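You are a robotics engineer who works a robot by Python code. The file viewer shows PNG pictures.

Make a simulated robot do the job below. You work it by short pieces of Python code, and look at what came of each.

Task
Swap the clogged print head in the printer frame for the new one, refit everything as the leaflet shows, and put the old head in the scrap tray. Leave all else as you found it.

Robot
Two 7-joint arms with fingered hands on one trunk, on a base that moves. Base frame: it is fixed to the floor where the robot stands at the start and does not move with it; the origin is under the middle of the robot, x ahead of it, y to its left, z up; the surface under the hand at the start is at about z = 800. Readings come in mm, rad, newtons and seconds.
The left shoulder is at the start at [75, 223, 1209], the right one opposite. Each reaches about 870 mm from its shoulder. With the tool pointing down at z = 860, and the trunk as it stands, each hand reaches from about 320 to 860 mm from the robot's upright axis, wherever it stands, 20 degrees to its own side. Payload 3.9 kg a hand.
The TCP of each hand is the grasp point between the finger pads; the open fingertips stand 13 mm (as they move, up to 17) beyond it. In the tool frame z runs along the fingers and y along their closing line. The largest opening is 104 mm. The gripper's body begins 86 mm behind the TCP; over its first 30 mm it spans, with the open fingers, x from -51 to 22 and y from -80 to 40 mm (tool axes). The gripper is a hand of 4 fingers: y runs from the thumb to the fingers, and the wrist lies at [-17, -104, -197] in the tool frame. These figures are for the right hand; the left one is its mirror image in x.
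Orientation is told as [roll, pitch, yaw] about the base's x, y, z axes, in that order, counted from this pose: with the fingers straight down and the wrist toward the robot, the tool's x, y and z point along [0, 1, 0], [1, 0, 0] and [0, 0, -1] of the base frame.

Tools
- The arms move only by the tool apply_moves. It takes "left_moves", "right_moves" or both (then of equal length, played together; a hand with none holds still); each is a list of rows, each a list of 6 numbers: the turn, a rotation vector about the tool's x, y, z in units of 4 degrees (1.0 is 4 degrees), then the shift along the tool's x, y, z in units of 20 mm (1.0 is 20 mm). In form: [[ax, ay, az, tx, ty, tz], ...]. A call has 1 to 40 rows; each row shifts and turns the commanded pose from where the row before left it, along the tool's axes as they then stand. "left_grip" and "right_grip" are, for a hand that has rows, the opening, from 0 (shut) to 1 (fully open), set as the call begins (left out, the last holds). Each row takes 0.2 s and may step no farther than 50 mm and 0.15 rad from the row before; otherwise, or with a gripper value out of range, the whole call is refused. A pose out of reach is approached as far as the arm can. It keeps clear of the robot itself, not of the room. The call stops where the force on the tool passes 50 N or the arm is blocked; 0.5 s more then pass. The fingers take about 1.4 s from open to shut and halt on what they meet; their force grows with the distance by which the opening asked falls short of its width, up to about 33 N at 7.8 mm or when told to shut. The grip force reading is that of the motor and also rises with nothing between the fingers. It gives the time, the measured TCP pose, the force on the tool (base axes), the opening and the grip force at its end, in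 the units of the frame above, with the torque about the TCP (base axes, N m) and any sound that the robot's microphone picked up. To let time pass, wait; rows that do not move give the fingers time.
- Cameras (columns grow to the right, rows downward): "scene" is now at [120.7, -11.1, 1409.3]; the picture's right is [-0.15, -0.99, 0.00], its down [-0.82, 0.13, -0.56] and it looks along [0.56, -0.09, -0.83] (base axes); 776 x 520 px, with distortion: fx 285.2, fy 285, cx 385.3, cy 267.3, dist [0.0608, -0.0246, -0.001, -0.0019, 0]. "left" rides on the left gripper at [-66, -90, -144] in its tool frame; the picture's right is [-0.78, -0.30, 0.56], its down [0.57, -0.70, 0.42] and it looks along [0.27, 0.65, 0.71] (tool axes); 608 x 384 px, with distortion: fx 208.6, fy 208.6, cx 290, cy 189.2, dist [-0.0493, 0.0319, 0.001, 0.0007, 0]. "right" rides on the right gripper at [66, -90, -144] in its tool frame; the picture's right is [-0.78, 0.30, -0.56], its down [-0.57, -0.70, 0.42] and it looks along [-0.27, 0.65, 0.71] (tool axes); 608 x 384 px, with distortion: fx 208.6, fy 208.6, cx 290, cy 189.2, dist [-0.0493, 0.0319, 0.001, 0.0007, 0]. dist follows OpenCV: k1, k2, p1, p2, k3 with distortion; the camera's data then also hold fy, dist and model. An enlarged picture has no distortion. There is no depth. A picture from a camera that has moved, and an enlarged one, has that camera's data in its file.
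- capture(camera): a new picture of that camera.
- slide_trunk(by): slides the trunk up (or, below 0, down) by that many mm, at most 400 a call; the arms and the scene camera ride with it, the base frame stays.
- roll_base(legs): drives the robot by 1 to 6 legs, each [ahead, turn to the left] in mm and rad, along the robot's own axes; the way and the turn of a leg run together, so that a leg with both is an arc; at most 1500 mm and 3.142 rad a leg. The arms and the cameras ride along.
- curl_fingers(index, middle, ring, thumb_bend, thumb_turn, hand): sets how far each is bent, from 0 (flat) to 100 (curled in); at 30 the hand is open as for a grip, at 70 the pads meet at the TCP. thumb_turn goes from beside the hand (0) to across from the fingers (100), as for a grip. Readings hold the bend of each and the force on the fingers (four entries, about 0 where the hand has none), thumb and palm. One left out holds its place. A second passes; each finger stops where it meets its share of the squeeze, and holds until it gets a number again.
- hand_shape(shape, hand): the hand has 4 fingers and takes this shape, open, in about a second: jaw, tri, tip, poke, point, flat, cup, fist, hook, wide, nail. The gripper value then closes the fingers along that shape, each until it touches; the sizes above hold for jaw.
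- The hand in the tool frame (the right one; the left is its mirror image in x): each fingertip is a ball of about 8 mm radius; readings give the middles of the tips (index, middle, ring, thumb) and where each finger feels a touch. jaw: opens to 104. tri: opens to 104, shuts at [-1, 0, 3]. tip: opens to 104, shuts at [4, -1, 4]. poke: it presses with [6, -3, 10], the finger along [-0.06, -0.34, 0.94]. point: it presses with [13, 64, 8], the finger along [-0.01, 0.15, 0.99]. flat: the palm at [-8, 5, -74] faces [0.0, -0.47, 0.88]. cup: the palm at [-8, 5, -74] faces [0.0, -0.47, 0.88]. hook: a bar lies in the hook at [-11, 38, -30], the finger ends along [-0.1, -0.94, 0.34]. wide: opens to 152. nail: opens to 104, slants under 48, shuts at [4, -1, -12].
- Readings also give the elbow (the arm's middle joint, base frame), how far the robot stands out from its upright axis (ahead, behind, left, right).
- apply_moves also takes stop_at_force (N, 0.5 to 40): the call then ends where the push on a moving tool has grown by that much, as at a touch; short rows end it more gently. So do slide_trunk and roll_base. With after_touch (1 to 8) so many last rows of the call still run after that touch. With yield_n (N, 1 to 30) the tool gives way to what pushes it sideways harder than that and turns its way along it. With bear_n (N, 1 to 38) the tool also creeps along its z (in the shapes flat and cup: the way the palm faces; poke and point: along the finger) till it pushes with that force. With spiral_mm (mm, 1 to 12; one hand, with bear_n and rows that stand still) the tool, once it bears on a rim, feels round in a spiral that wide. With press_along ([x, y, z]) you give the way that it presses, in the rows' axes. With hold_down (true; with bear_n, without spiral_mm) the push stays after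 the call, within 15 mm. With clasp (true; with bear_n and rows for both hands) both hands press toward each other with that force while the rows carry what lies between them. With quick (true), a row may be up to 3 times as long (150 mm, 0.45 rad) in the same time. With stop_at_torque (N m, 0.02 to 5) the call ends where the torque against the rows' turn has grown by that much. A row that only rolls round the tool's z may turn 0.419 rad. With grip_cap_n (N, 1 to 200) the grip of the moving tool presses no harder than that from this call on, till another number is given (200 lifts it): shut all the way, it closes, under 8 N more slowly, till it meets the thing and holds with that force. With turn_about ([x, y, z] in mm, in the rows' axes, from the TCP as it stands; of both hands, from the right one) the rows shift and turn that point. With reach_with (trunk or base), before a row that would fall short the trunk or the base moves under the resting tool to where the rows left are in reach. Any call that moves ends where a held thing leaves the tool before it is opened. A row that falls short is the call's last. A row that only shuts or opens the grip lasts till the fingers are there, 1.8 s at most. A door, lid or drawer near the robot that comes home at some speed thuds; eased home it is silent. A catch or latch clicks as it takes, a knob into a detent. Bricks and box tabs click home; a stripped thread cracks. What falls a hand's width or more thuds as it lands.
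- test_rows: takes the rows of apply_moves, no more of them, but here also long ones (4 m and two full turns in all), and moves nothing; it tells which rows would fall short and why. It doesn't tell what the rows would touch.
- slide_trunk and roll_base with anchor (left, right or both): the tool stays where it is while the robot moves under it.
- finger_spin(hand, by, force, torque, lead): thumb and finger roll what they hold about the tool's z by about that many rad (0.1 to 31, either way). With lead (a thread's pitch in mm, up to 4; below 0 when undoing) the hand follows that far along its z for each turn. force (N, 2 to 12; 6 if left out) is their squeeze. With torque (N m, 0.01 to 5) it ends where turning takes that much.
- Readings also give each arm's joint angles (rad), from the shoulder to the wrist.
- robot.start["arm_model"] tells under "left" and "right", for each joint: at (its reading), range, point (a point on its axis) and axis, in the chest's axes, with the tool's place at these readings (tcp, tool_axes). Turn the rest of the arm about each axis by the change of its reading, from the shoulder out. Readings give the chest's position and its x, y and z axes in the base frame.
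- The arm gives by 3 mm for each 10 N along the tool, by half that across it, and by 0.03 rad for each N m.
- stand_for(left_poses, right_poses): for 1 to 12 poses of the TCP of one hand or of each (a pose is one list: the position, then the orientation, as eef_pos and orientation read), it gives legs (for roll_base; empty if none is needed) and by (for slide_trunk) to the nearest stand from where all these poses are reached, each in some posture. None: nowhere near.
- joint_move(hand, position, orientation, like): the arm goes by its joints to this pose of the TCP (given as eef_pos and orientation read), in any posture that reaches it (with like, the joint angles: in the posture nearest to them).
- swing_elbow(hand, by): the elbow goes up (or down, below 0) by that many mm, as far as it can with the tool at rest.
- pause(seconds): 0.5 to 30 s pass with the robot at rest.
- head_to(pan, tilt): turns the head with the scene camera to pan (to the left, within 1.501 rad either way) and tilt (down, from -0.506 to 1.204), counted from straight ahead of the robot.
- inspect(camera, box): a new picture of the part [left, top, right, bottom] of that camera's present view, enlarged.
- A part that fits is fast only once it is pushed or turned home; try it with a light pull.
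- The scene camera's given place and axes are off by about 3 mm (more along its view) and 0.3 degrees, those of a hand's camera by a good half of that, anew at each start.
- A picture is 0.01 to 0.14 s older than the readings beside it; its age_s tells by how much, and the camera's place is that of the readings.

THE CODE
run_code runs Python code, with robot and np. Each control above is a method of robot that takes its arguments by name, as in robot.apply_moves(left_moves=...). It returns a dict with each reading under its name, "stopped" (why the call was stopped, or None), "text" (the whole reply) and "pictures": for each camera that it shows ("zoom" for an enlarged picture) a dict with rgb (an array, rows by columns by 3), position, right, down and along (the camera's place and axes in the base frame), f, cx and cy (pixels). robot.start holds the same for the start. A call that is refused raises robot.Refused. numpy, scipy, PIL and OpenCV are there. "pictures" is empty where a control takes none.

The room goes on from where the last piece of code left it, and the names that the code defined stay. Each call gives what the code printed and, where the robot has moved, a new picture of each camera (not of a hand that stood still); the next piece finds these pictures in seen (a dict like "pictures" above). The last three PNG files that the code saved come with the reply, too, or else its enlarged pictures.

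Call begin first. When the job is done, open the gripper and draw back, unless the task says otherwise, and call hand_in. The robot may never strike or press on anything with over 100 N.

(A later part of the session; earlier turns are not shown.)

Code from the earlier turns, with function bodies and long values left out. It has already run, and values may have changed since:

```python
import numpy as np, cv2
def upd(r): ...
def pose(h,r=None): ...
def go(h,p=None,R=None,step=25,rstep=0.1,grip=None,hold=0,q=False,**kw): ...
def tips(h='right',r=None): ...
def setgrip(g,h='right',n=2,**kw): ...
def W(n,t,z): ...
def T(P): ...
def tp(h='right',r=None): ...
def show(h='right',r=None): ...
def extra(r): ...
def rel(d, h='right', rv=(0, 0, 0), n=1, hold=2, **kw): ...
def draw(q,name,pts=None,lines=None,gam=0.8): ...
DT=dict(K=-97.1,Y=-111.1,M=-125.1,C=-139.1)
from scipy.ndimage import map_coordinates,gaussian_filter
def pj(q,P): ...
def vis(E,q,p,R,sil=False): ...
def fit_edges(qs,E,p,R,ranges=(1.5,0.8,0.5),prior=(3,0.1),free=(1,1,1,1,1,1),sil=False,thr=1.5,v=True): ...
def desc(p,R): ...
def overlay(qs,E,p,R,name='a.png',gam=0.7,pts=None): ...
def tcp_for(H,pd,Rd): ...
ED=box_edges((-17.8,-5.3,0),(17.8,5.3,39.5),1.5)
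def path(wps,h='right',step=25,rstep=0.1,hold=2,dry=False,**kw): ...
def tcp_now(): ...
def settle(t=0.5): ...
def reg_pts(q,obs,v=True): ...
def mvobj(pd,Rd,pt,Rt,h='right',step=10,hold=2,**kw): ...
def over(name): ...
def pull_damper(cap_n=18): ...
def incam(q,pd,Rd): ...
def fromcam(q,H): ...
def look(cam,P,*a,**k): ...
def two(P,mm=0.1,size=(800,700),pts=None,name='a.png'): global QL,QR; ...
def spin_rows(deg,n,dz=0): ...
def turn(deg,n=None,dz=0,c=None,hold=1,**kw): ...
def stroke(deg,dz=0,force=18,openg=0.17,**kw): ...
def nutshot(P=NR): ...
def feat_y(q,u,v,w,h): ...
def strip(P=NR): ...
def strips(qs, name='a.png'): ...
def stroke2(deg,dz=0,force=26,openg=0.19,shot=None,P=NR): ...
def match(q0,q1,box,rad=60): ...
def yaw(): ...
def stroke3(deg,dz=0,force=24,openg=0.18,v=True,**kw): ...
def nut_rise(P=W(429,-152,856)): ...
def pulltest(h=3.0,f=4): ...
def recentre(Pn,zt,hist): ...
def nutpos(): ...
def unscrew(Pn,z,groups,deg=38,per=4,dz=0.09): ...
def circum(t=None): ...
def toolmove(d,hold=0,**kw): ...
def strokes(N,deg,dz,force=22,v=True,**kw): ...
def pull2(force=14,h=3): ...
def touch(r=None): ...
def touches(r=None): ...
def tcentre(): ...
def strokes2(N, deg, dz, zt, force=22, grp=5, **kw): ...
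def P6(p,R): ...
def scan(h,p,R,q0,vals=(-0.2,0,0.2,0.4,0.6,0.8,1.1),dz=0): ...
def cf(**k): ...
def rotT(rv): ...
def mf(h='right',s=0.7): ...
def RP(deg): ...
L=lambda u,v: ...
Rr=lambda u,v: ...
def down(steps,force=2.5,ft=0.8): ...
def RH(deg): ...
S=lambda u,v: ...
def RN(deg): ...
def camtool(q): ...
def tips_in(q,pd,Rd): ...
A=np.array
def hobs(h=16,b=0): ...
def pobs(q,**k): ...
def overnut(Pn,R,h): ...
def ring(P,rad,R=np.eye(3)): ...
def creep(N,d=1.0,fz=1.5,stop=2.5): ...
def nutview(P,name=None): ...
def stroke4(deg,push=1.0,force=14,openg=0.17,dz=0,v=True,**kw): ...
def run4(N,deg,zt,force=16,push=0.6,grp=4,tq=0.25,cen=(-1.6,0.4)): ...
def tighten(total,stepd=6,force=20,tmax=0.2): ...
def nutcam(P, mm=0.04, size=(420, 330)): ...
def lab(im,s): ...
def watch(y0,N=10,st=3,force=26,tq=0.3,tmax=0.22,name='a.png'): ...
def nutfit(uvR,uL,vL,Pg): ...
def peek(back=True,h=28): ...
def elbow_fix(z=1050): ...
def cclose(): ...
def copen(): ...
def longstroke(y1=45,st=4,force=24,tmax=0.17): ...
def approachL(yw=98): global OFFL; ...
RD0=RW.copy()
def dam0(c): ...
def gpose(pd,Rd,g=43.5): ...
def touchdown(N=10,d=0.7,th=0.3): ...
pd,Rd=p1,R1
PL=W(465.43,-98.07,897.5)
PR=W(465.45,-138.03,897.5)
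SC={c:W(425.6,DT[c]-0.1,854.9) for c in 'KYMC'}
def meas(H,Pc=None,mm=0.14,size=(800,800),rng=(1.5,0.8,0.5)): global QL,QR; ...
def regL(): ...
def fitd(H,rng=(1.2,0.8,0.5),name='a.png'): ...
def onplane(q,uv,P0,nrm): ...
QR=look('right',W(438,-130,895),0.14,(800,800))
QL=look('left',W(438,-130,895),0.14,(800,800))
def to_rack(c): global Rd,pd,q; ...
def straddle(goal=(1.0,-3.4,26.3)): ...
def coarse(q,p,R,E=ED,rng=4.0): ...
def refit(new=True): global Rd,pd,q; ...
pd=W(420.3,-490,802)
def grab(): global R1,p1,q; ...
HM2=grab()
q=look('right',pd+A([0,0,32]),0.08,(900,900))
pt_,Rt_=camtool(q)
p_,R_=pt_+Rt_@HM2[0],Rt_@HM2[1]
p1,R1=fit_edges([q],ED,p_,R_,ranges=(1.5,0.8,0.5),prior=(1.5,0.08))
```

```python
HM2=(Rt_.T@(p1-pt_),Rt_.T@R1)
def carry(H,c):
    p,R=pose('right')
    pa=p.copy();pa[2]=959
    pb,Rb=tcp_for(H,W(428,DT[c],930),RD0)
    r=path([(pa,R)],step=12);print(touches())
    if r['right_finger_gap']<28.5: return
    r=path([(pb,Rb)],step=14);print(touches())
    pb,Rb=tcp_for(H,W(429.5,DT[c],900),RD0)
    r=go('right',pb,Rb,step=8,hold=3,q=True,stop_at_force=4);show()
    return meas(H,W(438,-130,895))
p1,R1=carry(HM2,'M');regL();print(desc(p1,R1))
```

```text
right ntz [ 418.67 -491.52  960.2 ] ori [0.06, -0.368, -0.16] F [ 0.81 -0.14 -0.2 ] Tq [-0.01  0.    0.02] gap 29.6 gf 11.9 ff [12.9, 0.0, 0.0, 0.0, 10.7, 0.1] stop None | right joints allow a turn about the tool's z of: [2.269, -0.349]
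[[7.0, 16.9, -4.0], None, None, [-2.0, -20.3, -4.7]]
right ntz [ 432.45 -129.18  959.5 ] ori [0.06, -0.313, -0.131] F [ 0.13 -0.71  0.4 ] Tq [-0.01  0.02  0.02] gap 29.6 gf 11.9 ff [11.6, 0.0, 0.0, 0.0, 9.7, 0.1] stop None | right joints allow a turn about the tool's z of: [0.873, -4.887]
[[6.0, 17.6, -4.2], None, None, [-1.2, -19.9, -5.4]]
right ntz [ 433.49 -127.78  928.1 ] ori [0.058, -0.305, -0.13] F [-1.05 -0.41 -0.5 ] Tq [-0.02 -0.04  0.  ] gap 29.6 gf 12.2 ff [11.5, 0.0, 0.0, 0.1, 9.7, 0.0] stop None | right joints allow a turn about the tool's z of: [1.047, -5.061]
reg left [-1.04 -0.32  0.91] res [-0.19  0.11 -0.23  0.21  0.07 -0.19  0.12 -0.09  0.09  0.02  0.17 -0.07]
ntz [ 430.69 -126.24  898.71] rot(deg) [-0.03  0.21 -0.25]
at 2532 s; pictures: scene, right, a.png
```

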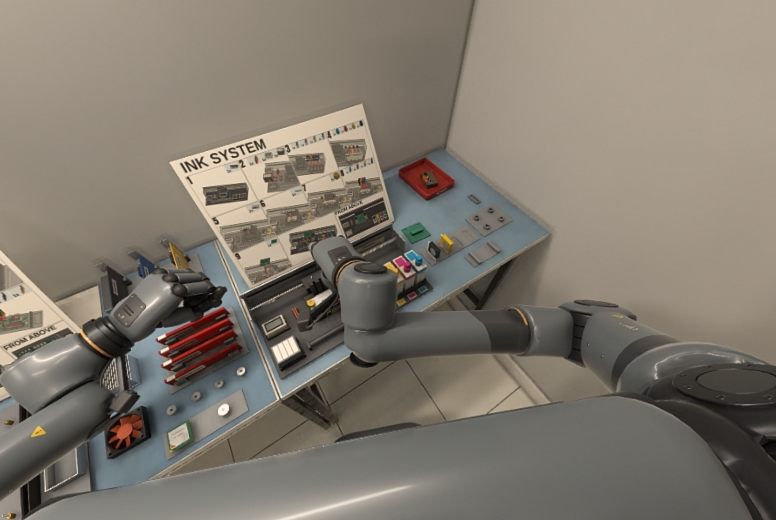

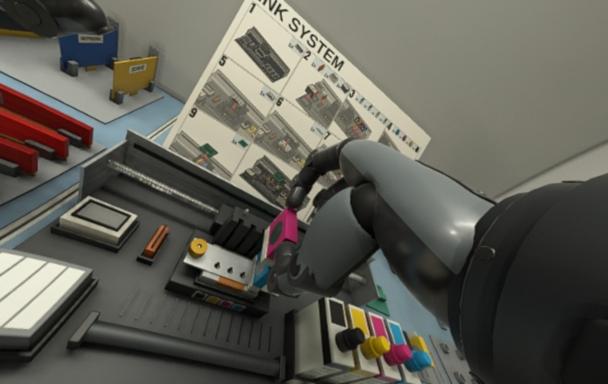

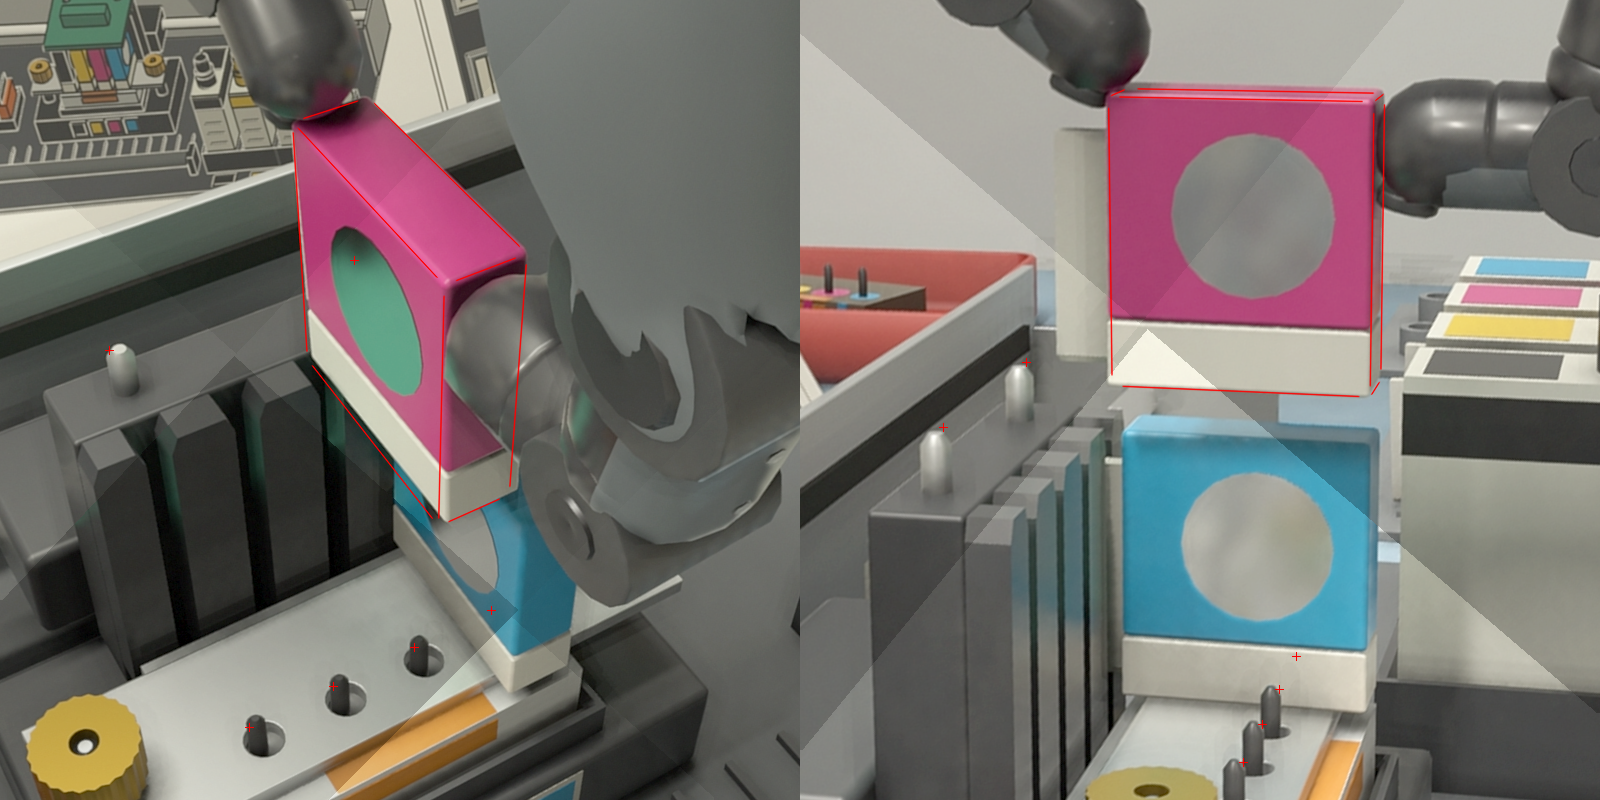

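```python
reg_pts(QR,[(PL,(119,349)),(SC['K'],(256,724)),(SC['Y'],(340,683)),(SC['M'],(419,644))])
p1,R1,HM2=fitd(HM2,(2,1,0.5),name='b.png')
r=mvobj(p1,R1,W(430.9,DT['M'],892),RD0,step=3,hold=3,stop_at_force=2.5);show()
p1,R1=meas(HM2,W(438,-130,895));regL();print(desc(p1,R1))
```

```text
reg right [-0.43  1.35  0.77] res [-0.21  0.03  0.04 -0.09 -0.01  0.    0.15  0.06]
pred ntz [ 430.26 -124.89  899.47] rot(deg) [-0.03  0.21 -0.25]
edge fit n 399 median mm 0.109
fit  ntz [ 429.73 -125.6   900.29] rot(deg) [-2.11 -0.32  0.55]
right ntz [ 432.1  -127.72  920.6 ] ori [0.09, -0.293, -0.144] F [ 0.45  0.79 -0.2 ] Tq [-0.03  0.01 -0.01] gap 29.6 gf 11.7 ff [11.5, 0.0, 0.0, 0.0, 9.6, 0.0] stop None | right joints allow a turn about the tool's z of: [1.047, -1.396]
reg left [-1.04 -0.33  0.91] res [-0.19  0.11 -0.24  0.21  0.07 -0.2   0.12 -0.09  0.09  0.02  0.17 -0.06]
ntz [ 430.2  -125.91  891.02] rot(deg) [-0.23  0.12  0.34]
at 2533 s; pictures: scene, right, b.png, a.png
```

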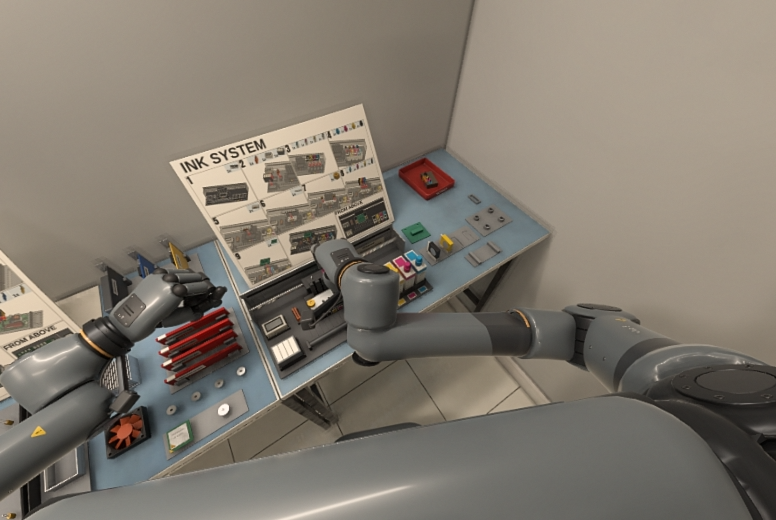

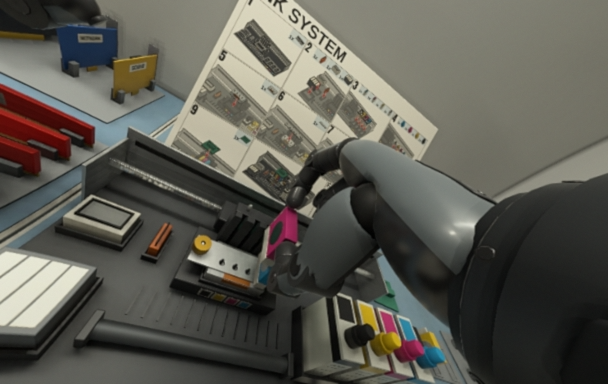

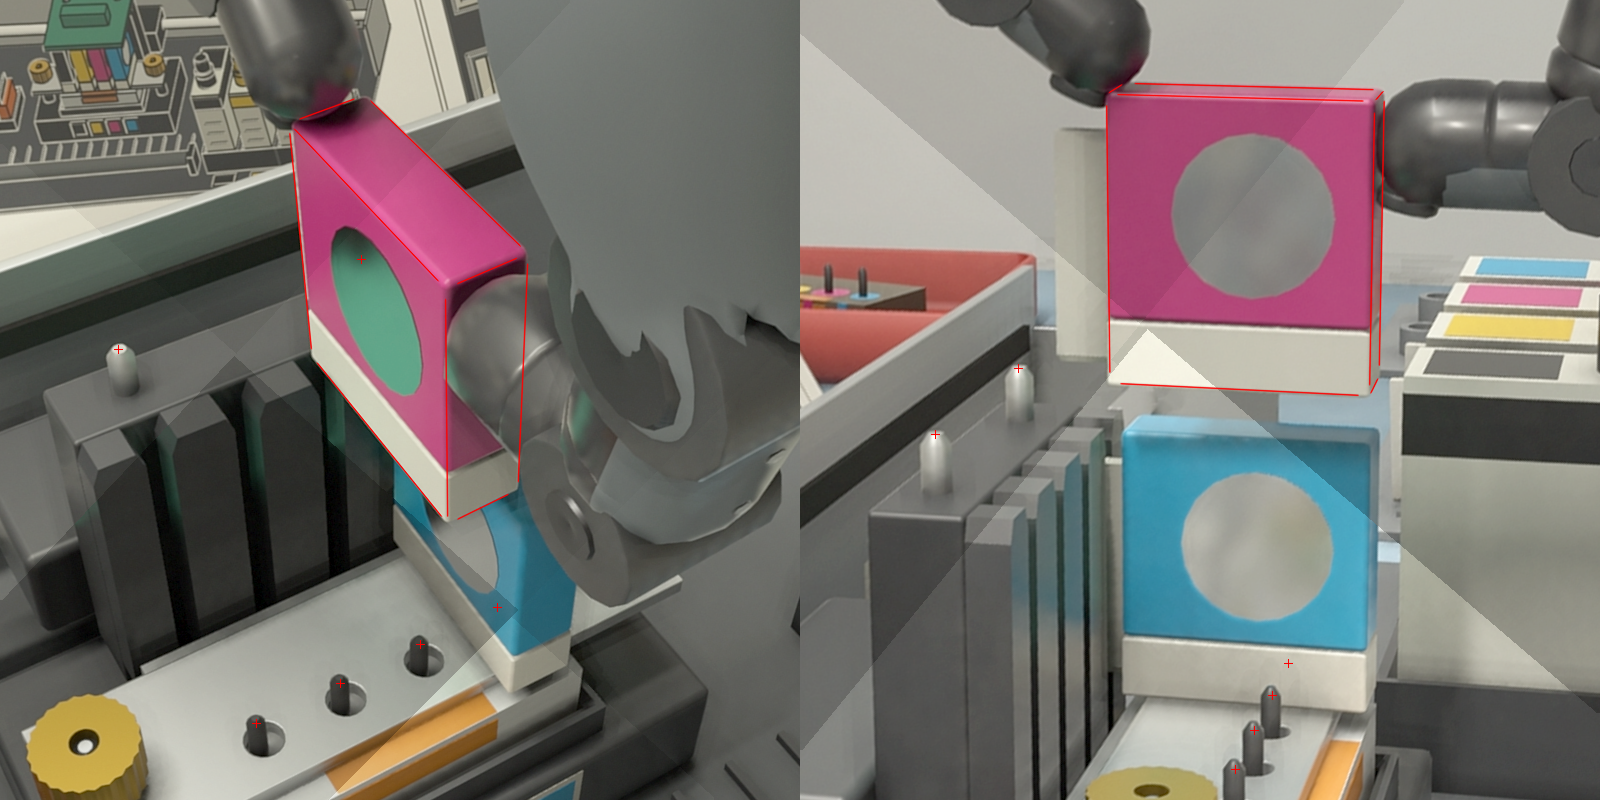

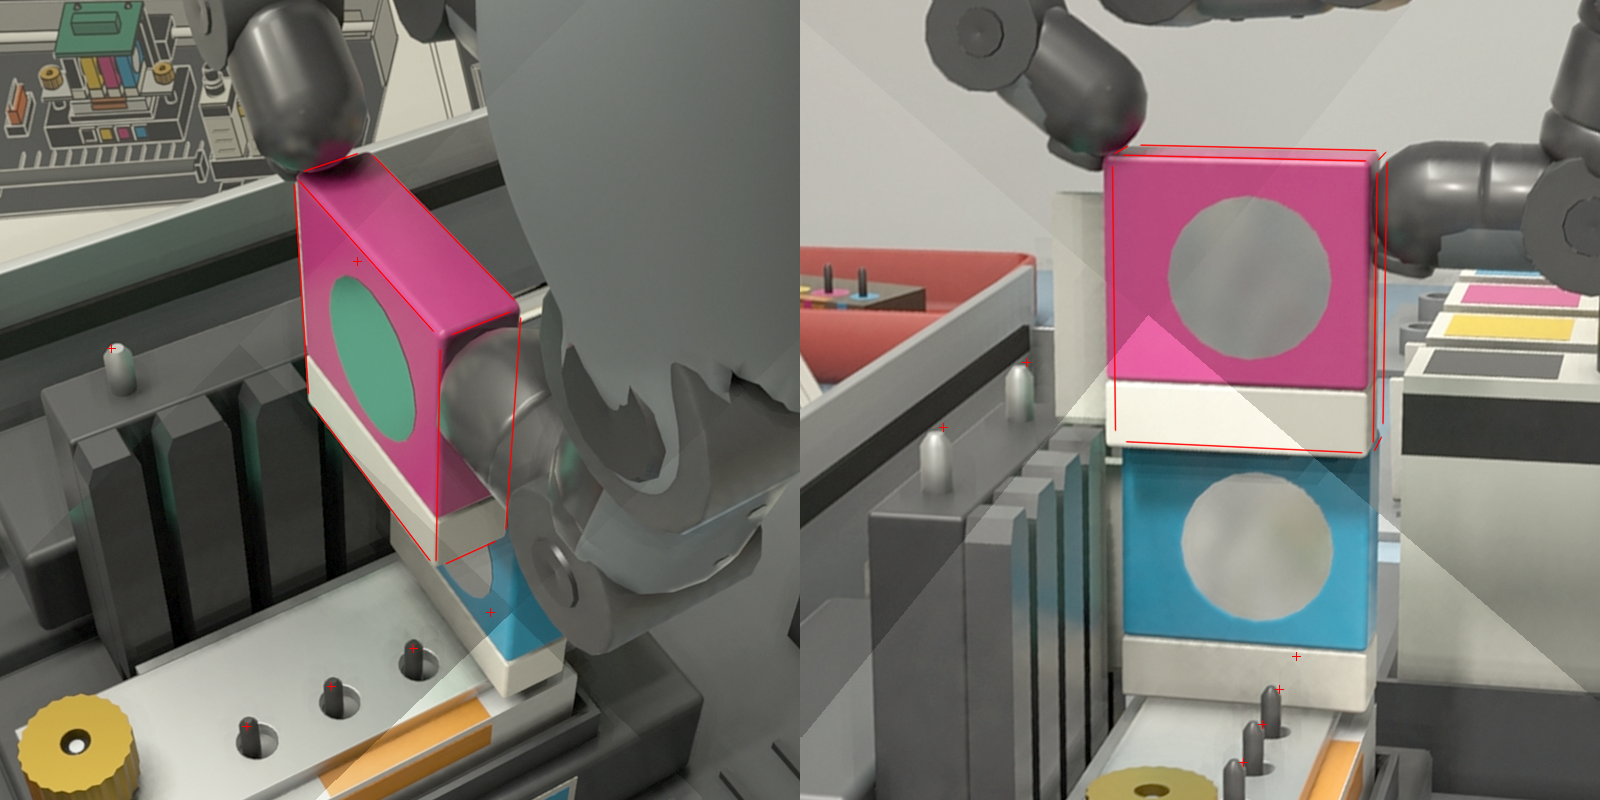

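```python
reg_pts(QR,[(PL,(117,348)),(SC['K'],(248,726)),(SC['Y'],(333,686)),(SC['M'],(413,648))])
p1,R1,HM2=fitd(HM2,(2,1,0.5),name='b.png')
e=T(W(430.9,DT['M'],0)-p1);print(e)
if abs(e[0])<1.5 and abs(e[1])<1.5:
    r=rel((e[0],e[1],-1),hold=2,stop_at_force=2.5);show()
    r=creep(10,3.0,1.2,2.0)
    p1,R1=meas(HM2,W(438,-130,895));regL();print(desc(p1,R1))
```

```text
reg right [-0.43  0.54  0.85] res [-0.42  0.17  0.14 -0.13  0.07 -0.05  0.2  -0.  ]
pred ntz [ 429.77 -125.37  891.87] rot(deg) [-0.23  0.12  0.34]
edge fit n 375 median mm 0.084
fit  ntz [ 430.05 -125.51  891.36] rot(deg) [-0.05  0.31  0.32]
[   0.85    0.41 -891.36]
right ntz [ 433.15 -128.07  920.5 ] ori [0.088, -0.293, -0.144] F [-0.42  0.29 -0.2 ] Tq [-0.02  0.02  0.01] gap 29.6 gf 11.6 ff [11.5, 0.0, 0.0, 0.0, 9.6, 0.0] stop None | right joints allow a turn about the tool's z of: [1.047, -1.396]
[ 433.66 -127.64  915.2 ] [ 0.07 -0.24 -0.18] [11.6, 0.0, 0.0, 0.0, 9.6, 0.0] False False [[6.6, 17.9, -4.0], None, None, [-1.5, -19.8, -4.9]]
[ 433.08 -128.48  913.9 ] [-0.18 -0.51 -0.55] [11.5, 0.0, 0.1, 0.0, 9.5, 0.1] False False [[6.3, 17.3, -3.5], None, None, [-0.7, -20.8, -5.0]]
[ 433.89 -127.63  910.4 ] [-0.02 -0.05 -0.14] [11.4, 0.1, 0.1, 0.0, 9.6, 0.0] False False [[5.8, 17.5, -4.5], None, None, [-0.5, -20.5, -4.9]]
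[ 433.66 -129.16  906.  ] [ 0.03  0.27 -0.47] [11.5, 0.1, 0.1, 0.0, 9.7, 0.0] False False [[6.1, 17.8, -3.8], None, None, [-0.6, -19.6, -5.6]]
[ 434.47 -128.54  904.9 ] [ 0.15  0.14 -0.22] [11.5, 0.1, 0.0, 0.0, 9.5, 0.0] False False [[5.5, 18.3, -4.2], None, None, [-0.8, -19.4, -5.6]]
[ 432.12 -126.42  901.1 ] [ 0.36  0.13 -0.28] [11.5, 0.1, 0.1, 0.0, 9.6, 0.0] False False [[6.3, 18.8, -4.3], None, None, [-1.2, -19.7, -5.5]]
[ 434.71 -128.75  898.4 ] [ 0.34  0.13 -0.24] [11.5, 0.1, 0.0, 0.1, 9.6, 0.0] False False [[6.1, 19.0, -4.6], None, None, [-1.0, -19.7, -4.8]]
[ 433.34 -127.39  894.8 ] [ 0.16 -0.07 -0.01] [11.5, 0.1, 0.0, 0.0, 9.6, 0.0] False False [[5.3, 18.5, -4.2], None, None, [-1.2, -19.7, -5.4]]
[ 433.31 -127.7   891.7 ] [ 0.31 -0.12  0.06] [11.4, 0.0, 0.0, 0.1, 9.6, 0.0] False False [[6.3, 18.1, -3.7], None, None, [-0.9, -19.7, -5.1]]
[ 434.74 -127.67  888.3 ] [ 0.08  0.34 -0.27] [12.6, 0.1, 0.0, 0.1, 11.0, 0.0] False False [[5.8, 18.6, -4.5], None, None, [-1.7, -19.3, -5.0]]
reg left [-1.04 -0.33  0.91] res [-0.19  0.11 -0.24  0.21  0.07 -0.2   0.12 -0.09  0.09  0.02  0.17 -0.06]
ntz [ 432.43 -124.02  860.58] rot(deg) [-0.06  0.23  0.28]
at 2544 s; pictures: scene, right, b.png, a.png
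```

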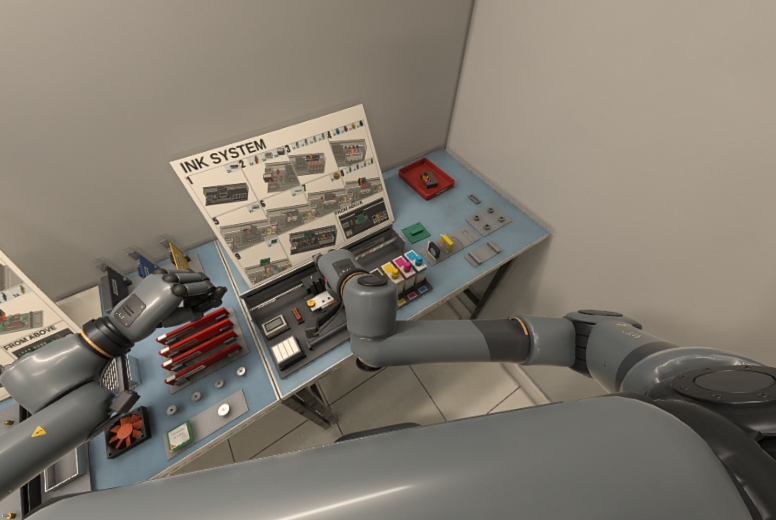

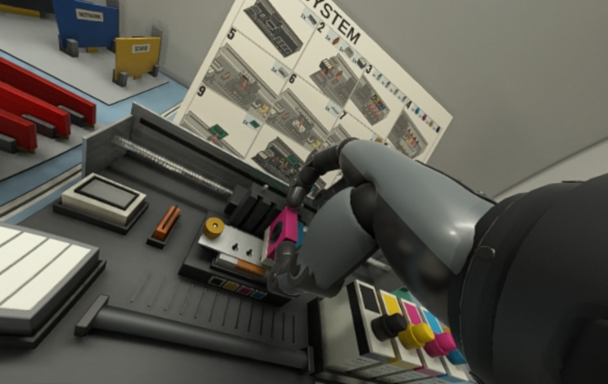

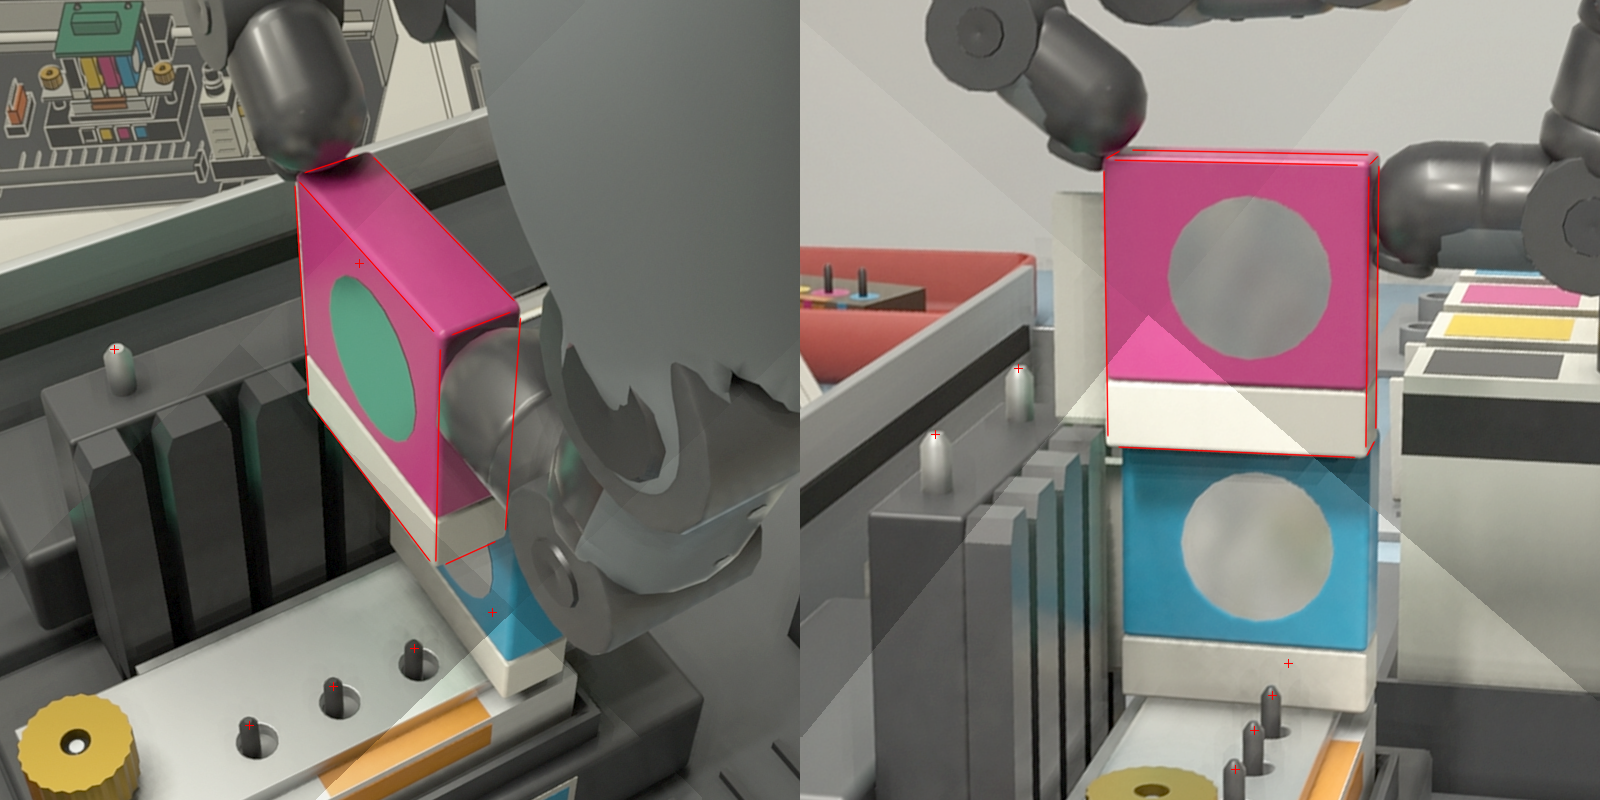

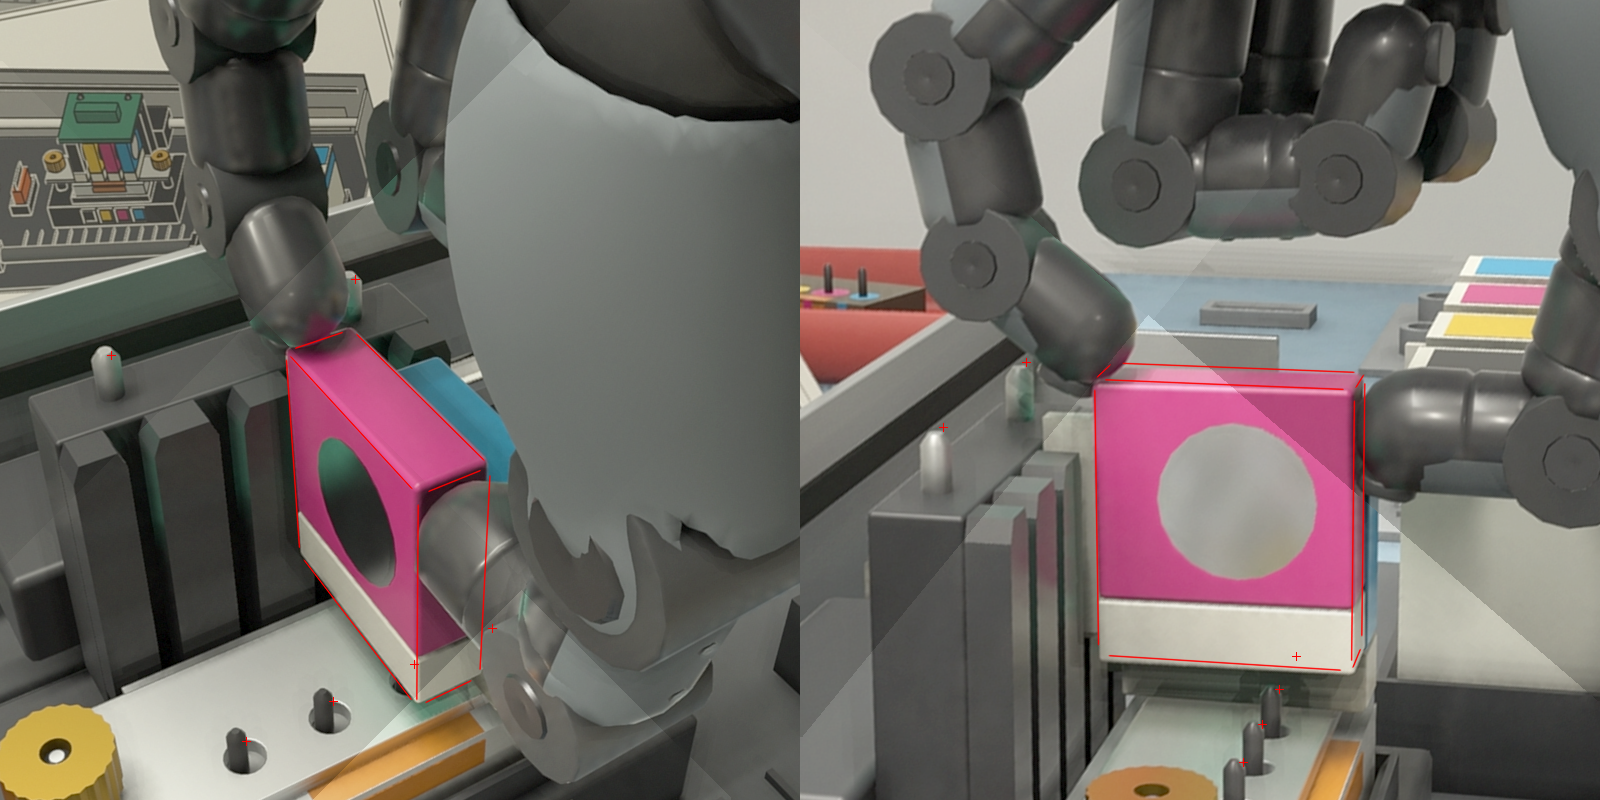

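```python
reg_pts(QR,[(PL,(104,351)),(PR,(351,274)),(SC['K'],(236,737)),(SC['Y'],(323,697))])
p1,R1,HM2=fitd(HM2,(1.5,1,0.5),name='b.png')
print('socket',T(p1+R1@A([-5.7,0,0])))
def seat(N=12):
    for i in range(N):
        r=rel((0,0,-1),n=1,hold=3,stop_at_force=3)
        F=T(np.array(r.get('right_mean force',r['right_force'])))
        print(tp()[0],F,r['right_finger forces'],bool(r['stopped']),'heard' in r['text'] and extra(r))
        if r['stopped'] or F[2]>2.5 or 'snap' in r['text']: break
    return r
e=T(W(431.3,DT['M']-0.05,0)-p1);print(e)
if abs(e[0])<1.5 and abs(e[1])<1.5:
    r=rel((e[0],e[1],-1),hold=2,stop_at_force=2.5);show()
    r=seat()
    p1,R1=meas(HM2,W(438,-130,895));regL();print(desc(p1,R1))
```

```text
reg right [-0.75 -0.79 -0.63] res [-0.14 -0.09 -0.52  0.08  0.32 -0.01  0.35  0.04]
pred ntz [ 431.68 -124.81  859.94] rot(deg) [-0.06  0.23  0.28]
edge fit n 402 median mm 0.113
fit  ntz [ 431.17 -124.88  860.65] rot(deg) [-0.6   0.97 -0.22]
socket [ 425.48 -124.86  860.75]
[   0.13   -0.27 -860.65]
right ntz [ 434.15 -129.27  888.1 ] ori [0.09, -0.293, -0.144] F [0.61 0.39 0.4 ] Tq [-0.   -0.01  0.02] gap 29.5 gf 11.6 ff [12.8, 0.0, 0.0, 0.1, 11.0, 0.0] stop None | right joints allow a turn about the tool's z of: [1.222, -3.142]
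[ 433.96 -128.21  887.1 ] [-0.13  0.09 -0.38] [12.8, 0.0, 0.1, 0.0, 10.9, 0.1] False False
[ 432.92 -129.61  885.1 ] [-0.01  0.08  0.01] [12.8, 0.0, 0.0, 0.0, 11.0, 0.0] False False
[ 433.12 -128.39  883.8 ] [ 0.12  0.44 -0.15] [12.7, 0.0, 0.0, 0.0, 10.9, 0.0] False False
[ 433.7  -127.55  883.4 ] [-0.28 -0.14 -0.17] [12.7, 0.1, 0.0, 0.0, 11.0, 0.0] False False
[ 434.71 -127.99  882.3 ] [-0.03  0.1   0.26] [12.7, 0.0, 0.0, 0.0, 10.9, 0.0] False False
[ 434.09 -128.16  881.8 ] [ 0.11  0.7  -0.07] [13.2, 0.0, 0.0, 0.0, 10.9, 0.0] False False
[ 433.12 -129.15  880.7 ] [-0.1   0.02 -0.11] [12.9, 0.0, 0.0, 0.0, 10.9, 0.0] False False
[ 434.44 -128.85  879.5 ] [-0.66  0.13 -0.3 ] [12.7, 0.0, 0.0, 0.1, 10.9, 0.1] False False
[ 433.46 -129.62  879.2 ] [-0.23  1.75  0.42] [16.0, 0.0, 0.1, 0.0, 10.8, 0.0] False right joints allow a turn about the tool's z of: [1.222, -3.142] / heard: snap
reg left [-1.04 -0.33  0.91] res [-0.19  0.1  -0.23  0.21  0.07 -0.2   0.12 -0.09  0.09  0.02  0.17 -0.06]
ntz [ 432.31 -125.11  849.98] rot(deg) [-0.53  0.88 -0.1 ]
at 2554 s; pictures: scene, right, b.png, a.png
```

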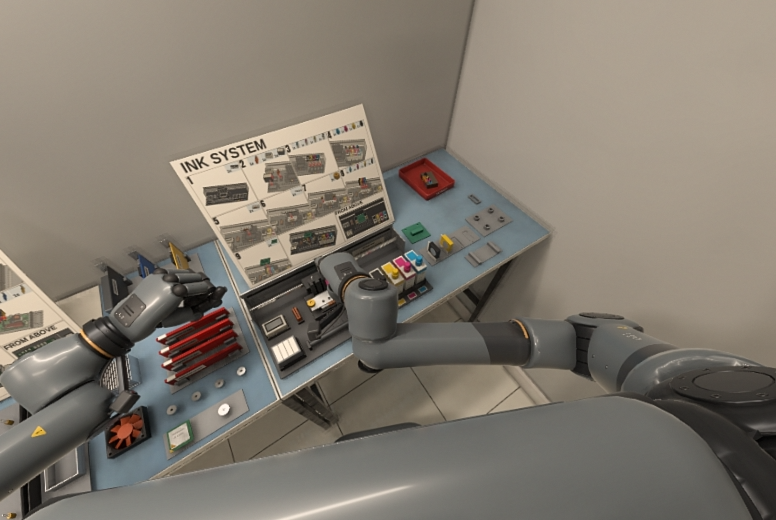

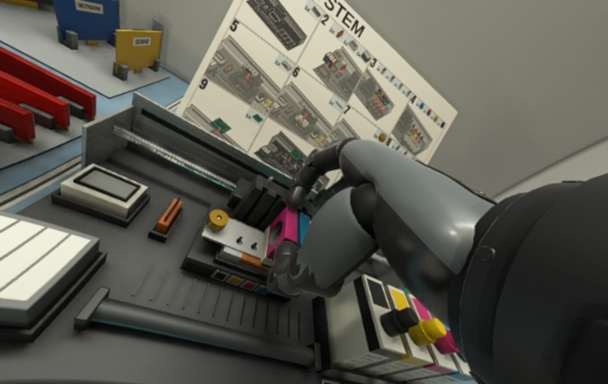

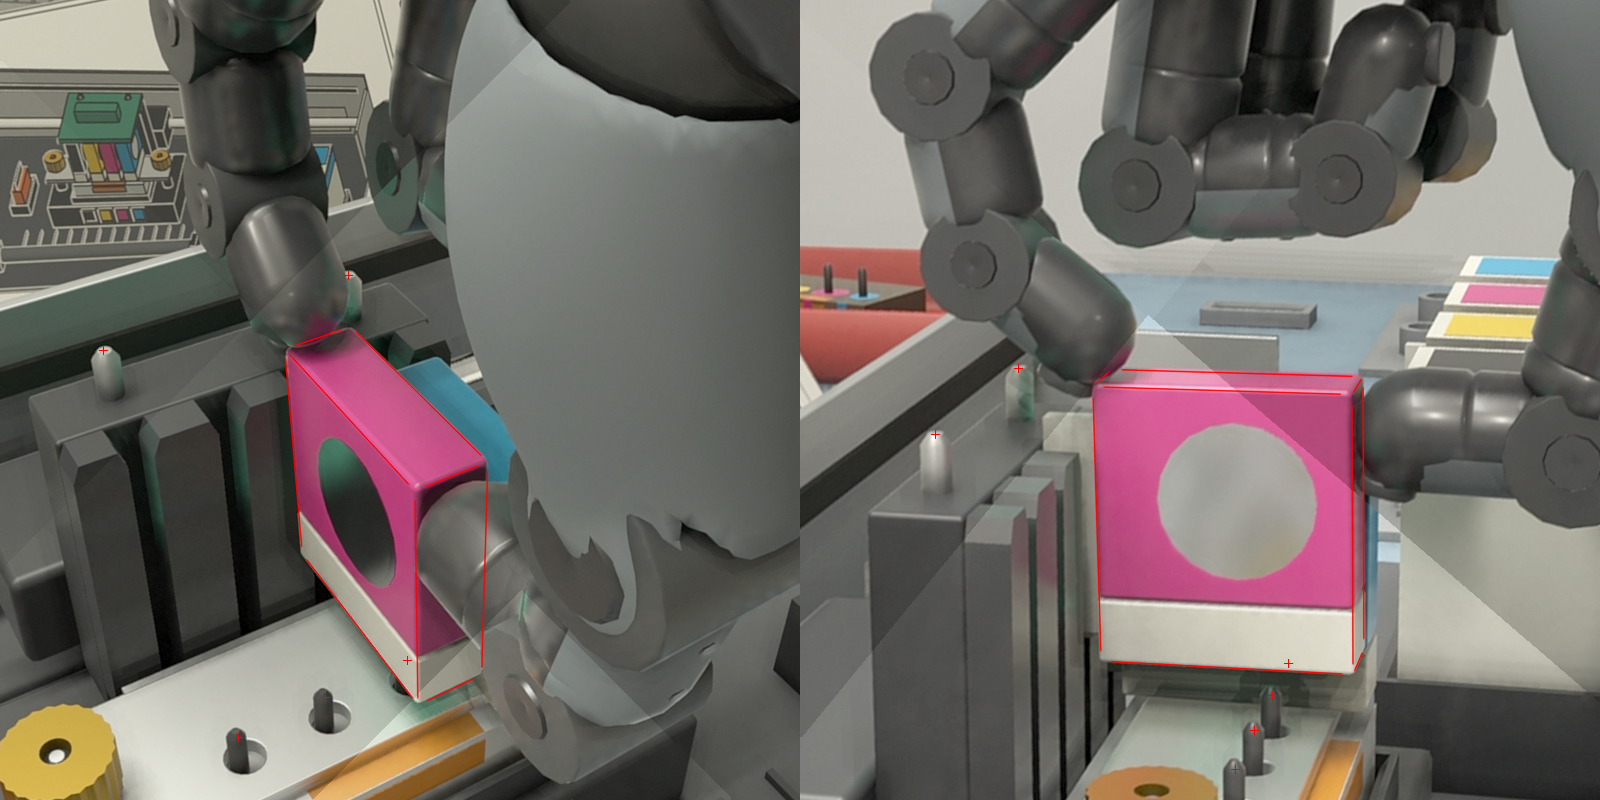

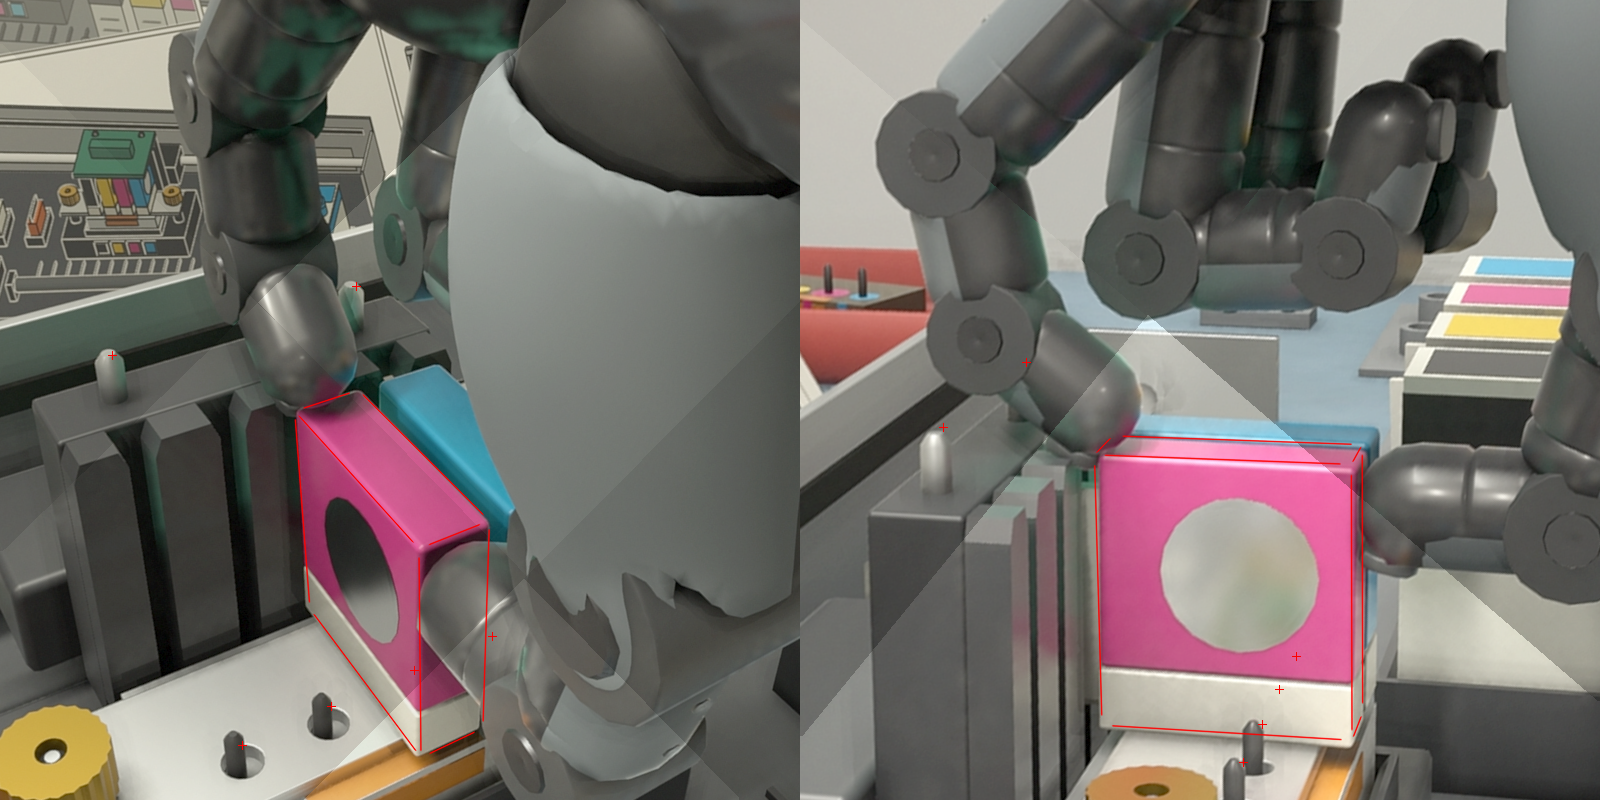

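```python
def release(c):
    global QR,QL
    r=setgrip(0.385,n=4);show();print(touches())
    r=rel((0,0,8),n=4,hold=1,stop_at_force=3);show();print(touches())
    assert not r['stopped']
    r=rel((0,0,45),n=6,hold=2,stop_at_force=4);show()
    QR=look('right',W(438,-130,895),0.14,(800,800));QL=look('left',W(438,-130,895),0.14,(800,800));regL()
    overlay([QR,QL],ED,W(431.3,DT[c],850.2),RD0,name='b.png')
release('M')
to_rack('Y')
```

```text
right ntz [ 433.62 -130.24  879.  ] ori [0.09, -0.293, -0.144] F [0.2  0.46 0.1 ] Tq [0.01 0.02 0.01] gap 40.0 gf 0.0 ff [0.1, 0.1, 0.0, 0.0, 0.0, 0.0] stop None | right joints allow a turn about the tool's z of: [1.222, -3.142]
[None, None, None, None]
right ntz [ 433.78 -129.87  885.2 ] ori [0.088, -0.293, -0.144] F [ 0.75  0.98 -0.1 ] Tq [-0.04  0.02 -0.02] gap 39.5 gf 0.1 ff [0.0, 0.1, 0.0, 0.1, 0.0, 0.0] stop None | right joints allow a turn about the tool's z of: [1.222, -3.142]
[None, None, None, None]
right ntz [ 433.7  -130.06  931.1 ] ori [0.09, -0.293, -0.144] F [0.25 0.33 0.9 ] Tq [-0.03  0.01  0.01] gap 39.5 gf 0.1 ff [0.0, 0.1, 0.0, 0.1, 0.0, 0.1] stop None | right joints allow a turn about the tool's z of: [1.047, -5.061]
reg left [-1.04 -0.32  0.91] res [-0.19  0.11 -0.23  0.21  0.07 -0.19  0.12 -0.09  0.09  0.02  0.17 -0.07]
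right ntz [ 420.47 -451.52  860.6 ] ori [0.059, -0.364, -0.163] F [-0.31  0.79  0.3 ] Tq [-0.02  0.01  0.  ] gap 44.1 gf 0.0 ff [0.0, 0.1, 0.0, 0.0, 0.0, 0.1] stop None | right joints allow a turn about the tool's z of: [2.443, -5.585]
at 2564 s; pictures: scene, right, b.png, a.png
```

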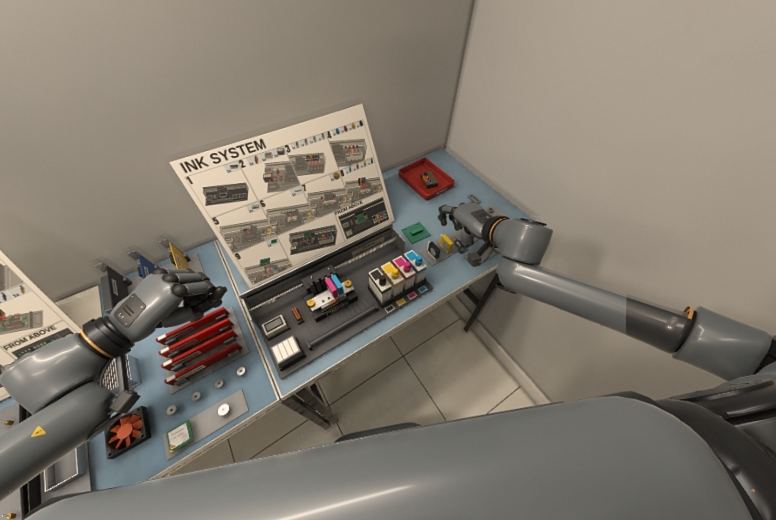

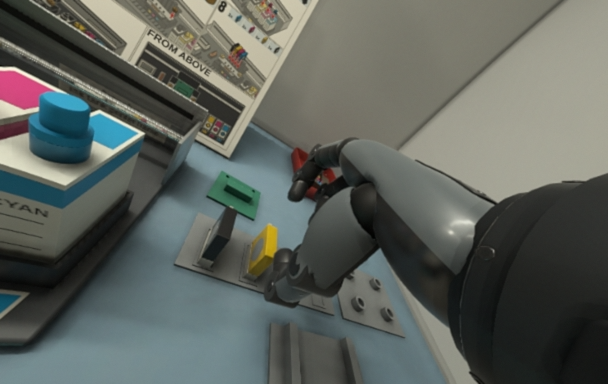

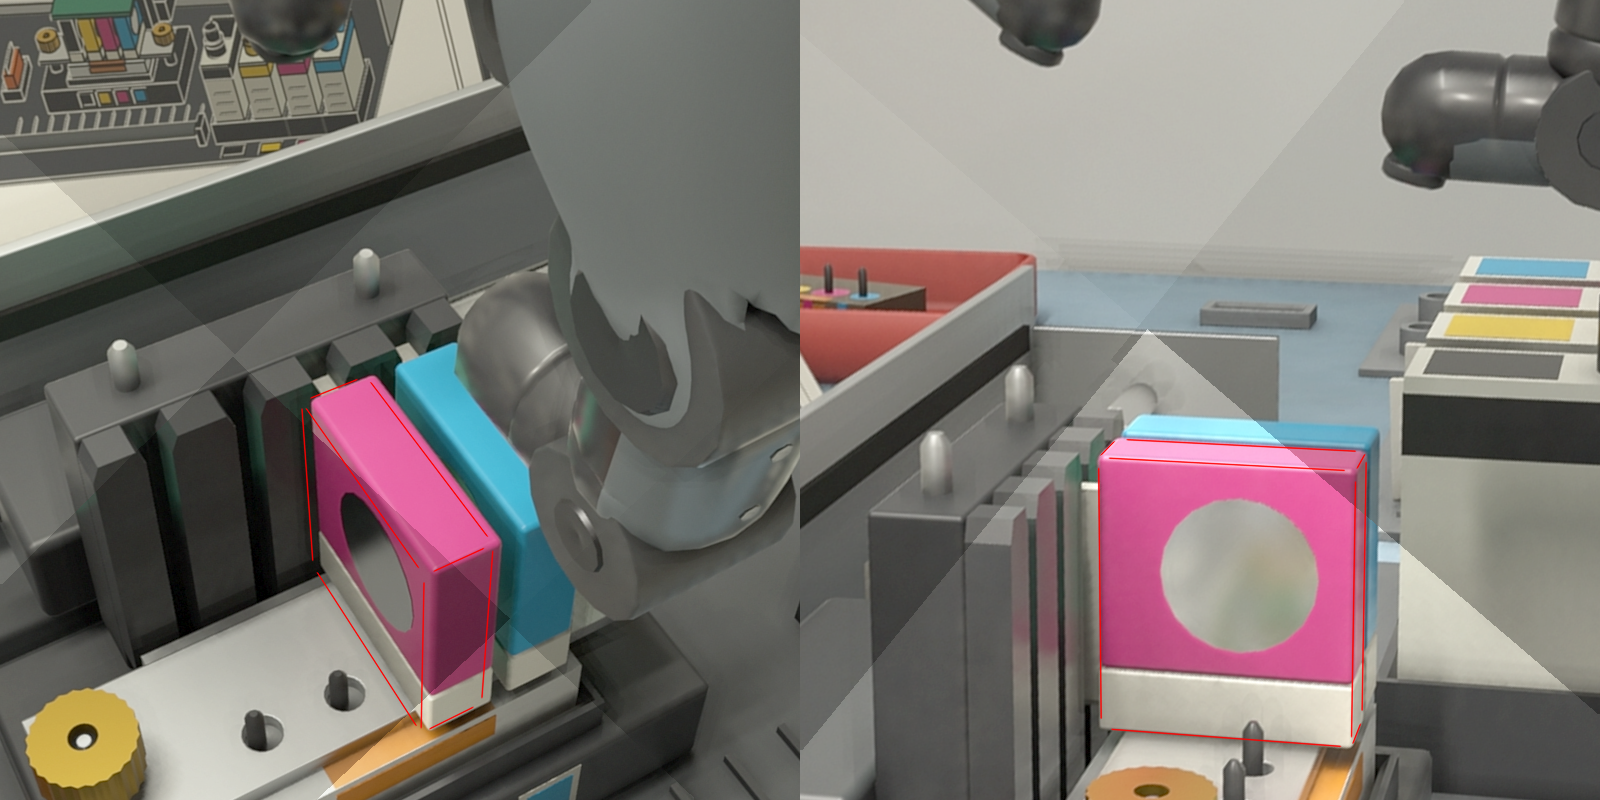

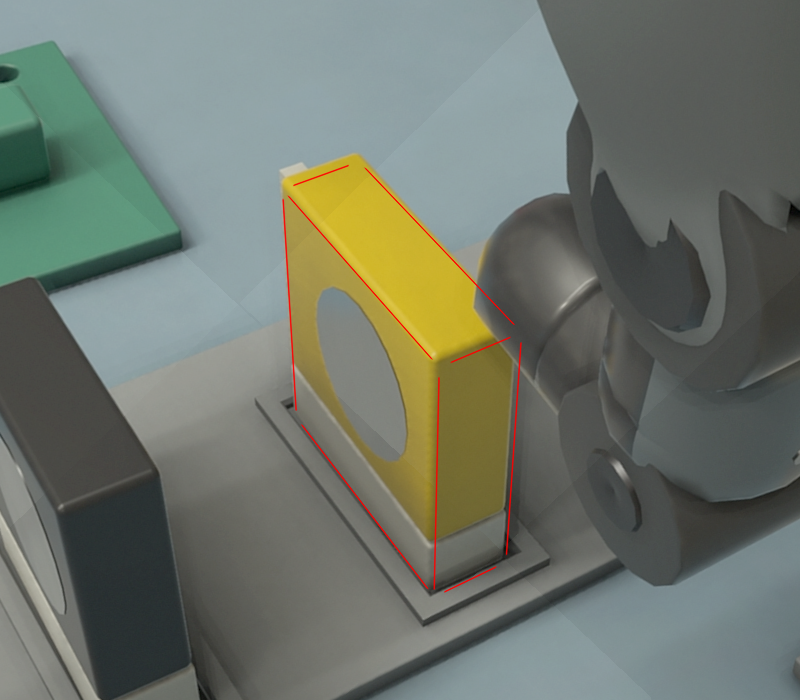

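```python
x=straddle((1.6,-4.0,25.6))
```

```text
edge fit n 198 median mm 0.096
ntz [ 419.97 -446.82  804.25] rot(deg) [ 0.    0.   -1.43] tool in damper [ 1.8  -5.12 57.62]
right ntz [ 418.75 -451.21  833.4 ] ori [0.055, -0.361, -0.179] F [ 0.87 -0.27 -0.7 ] Tq [ 0.01 -0.   -0.01] gap 44.1 gf 0.1 ff [0.0, 0.0, 0.0, 0.0, 0.1, 0.0] stop None | right joints allow a turn about the tool's z of: [2.618, -5.585]
[None, None, None, None]
edge fit n 194 median mm 0.116
ntz [ 419.91 -445.82  803.68] rot(deg) [ 0.    0.   -0.98] tool in damper [ 0.75 -4.11 30.48]
right ntz [ 420.1  -452.13  830.3 ] ori [0.055, -0.361, -0.179] F [-0.34  1.24  0.1 ] Tq [-0.01 -0.01 -0.01] gap 44.1 gf 0.0 ff [0.0, 0.0, 0.0, 0.0, 0.0, 0.0] stop None | right joints allow a turn about the tool's z of: [2.618, -5.585]
[None, None, None, None]
edge fit n 195 median mm 0.126
ntz [ 419.03 -447.68  804.17] rot(deg) [ 0.   0.  -0.9] tool in damper [ 1.76 -4.36 26.56]
at 2568 s; pictures: scene, right, a.png
```

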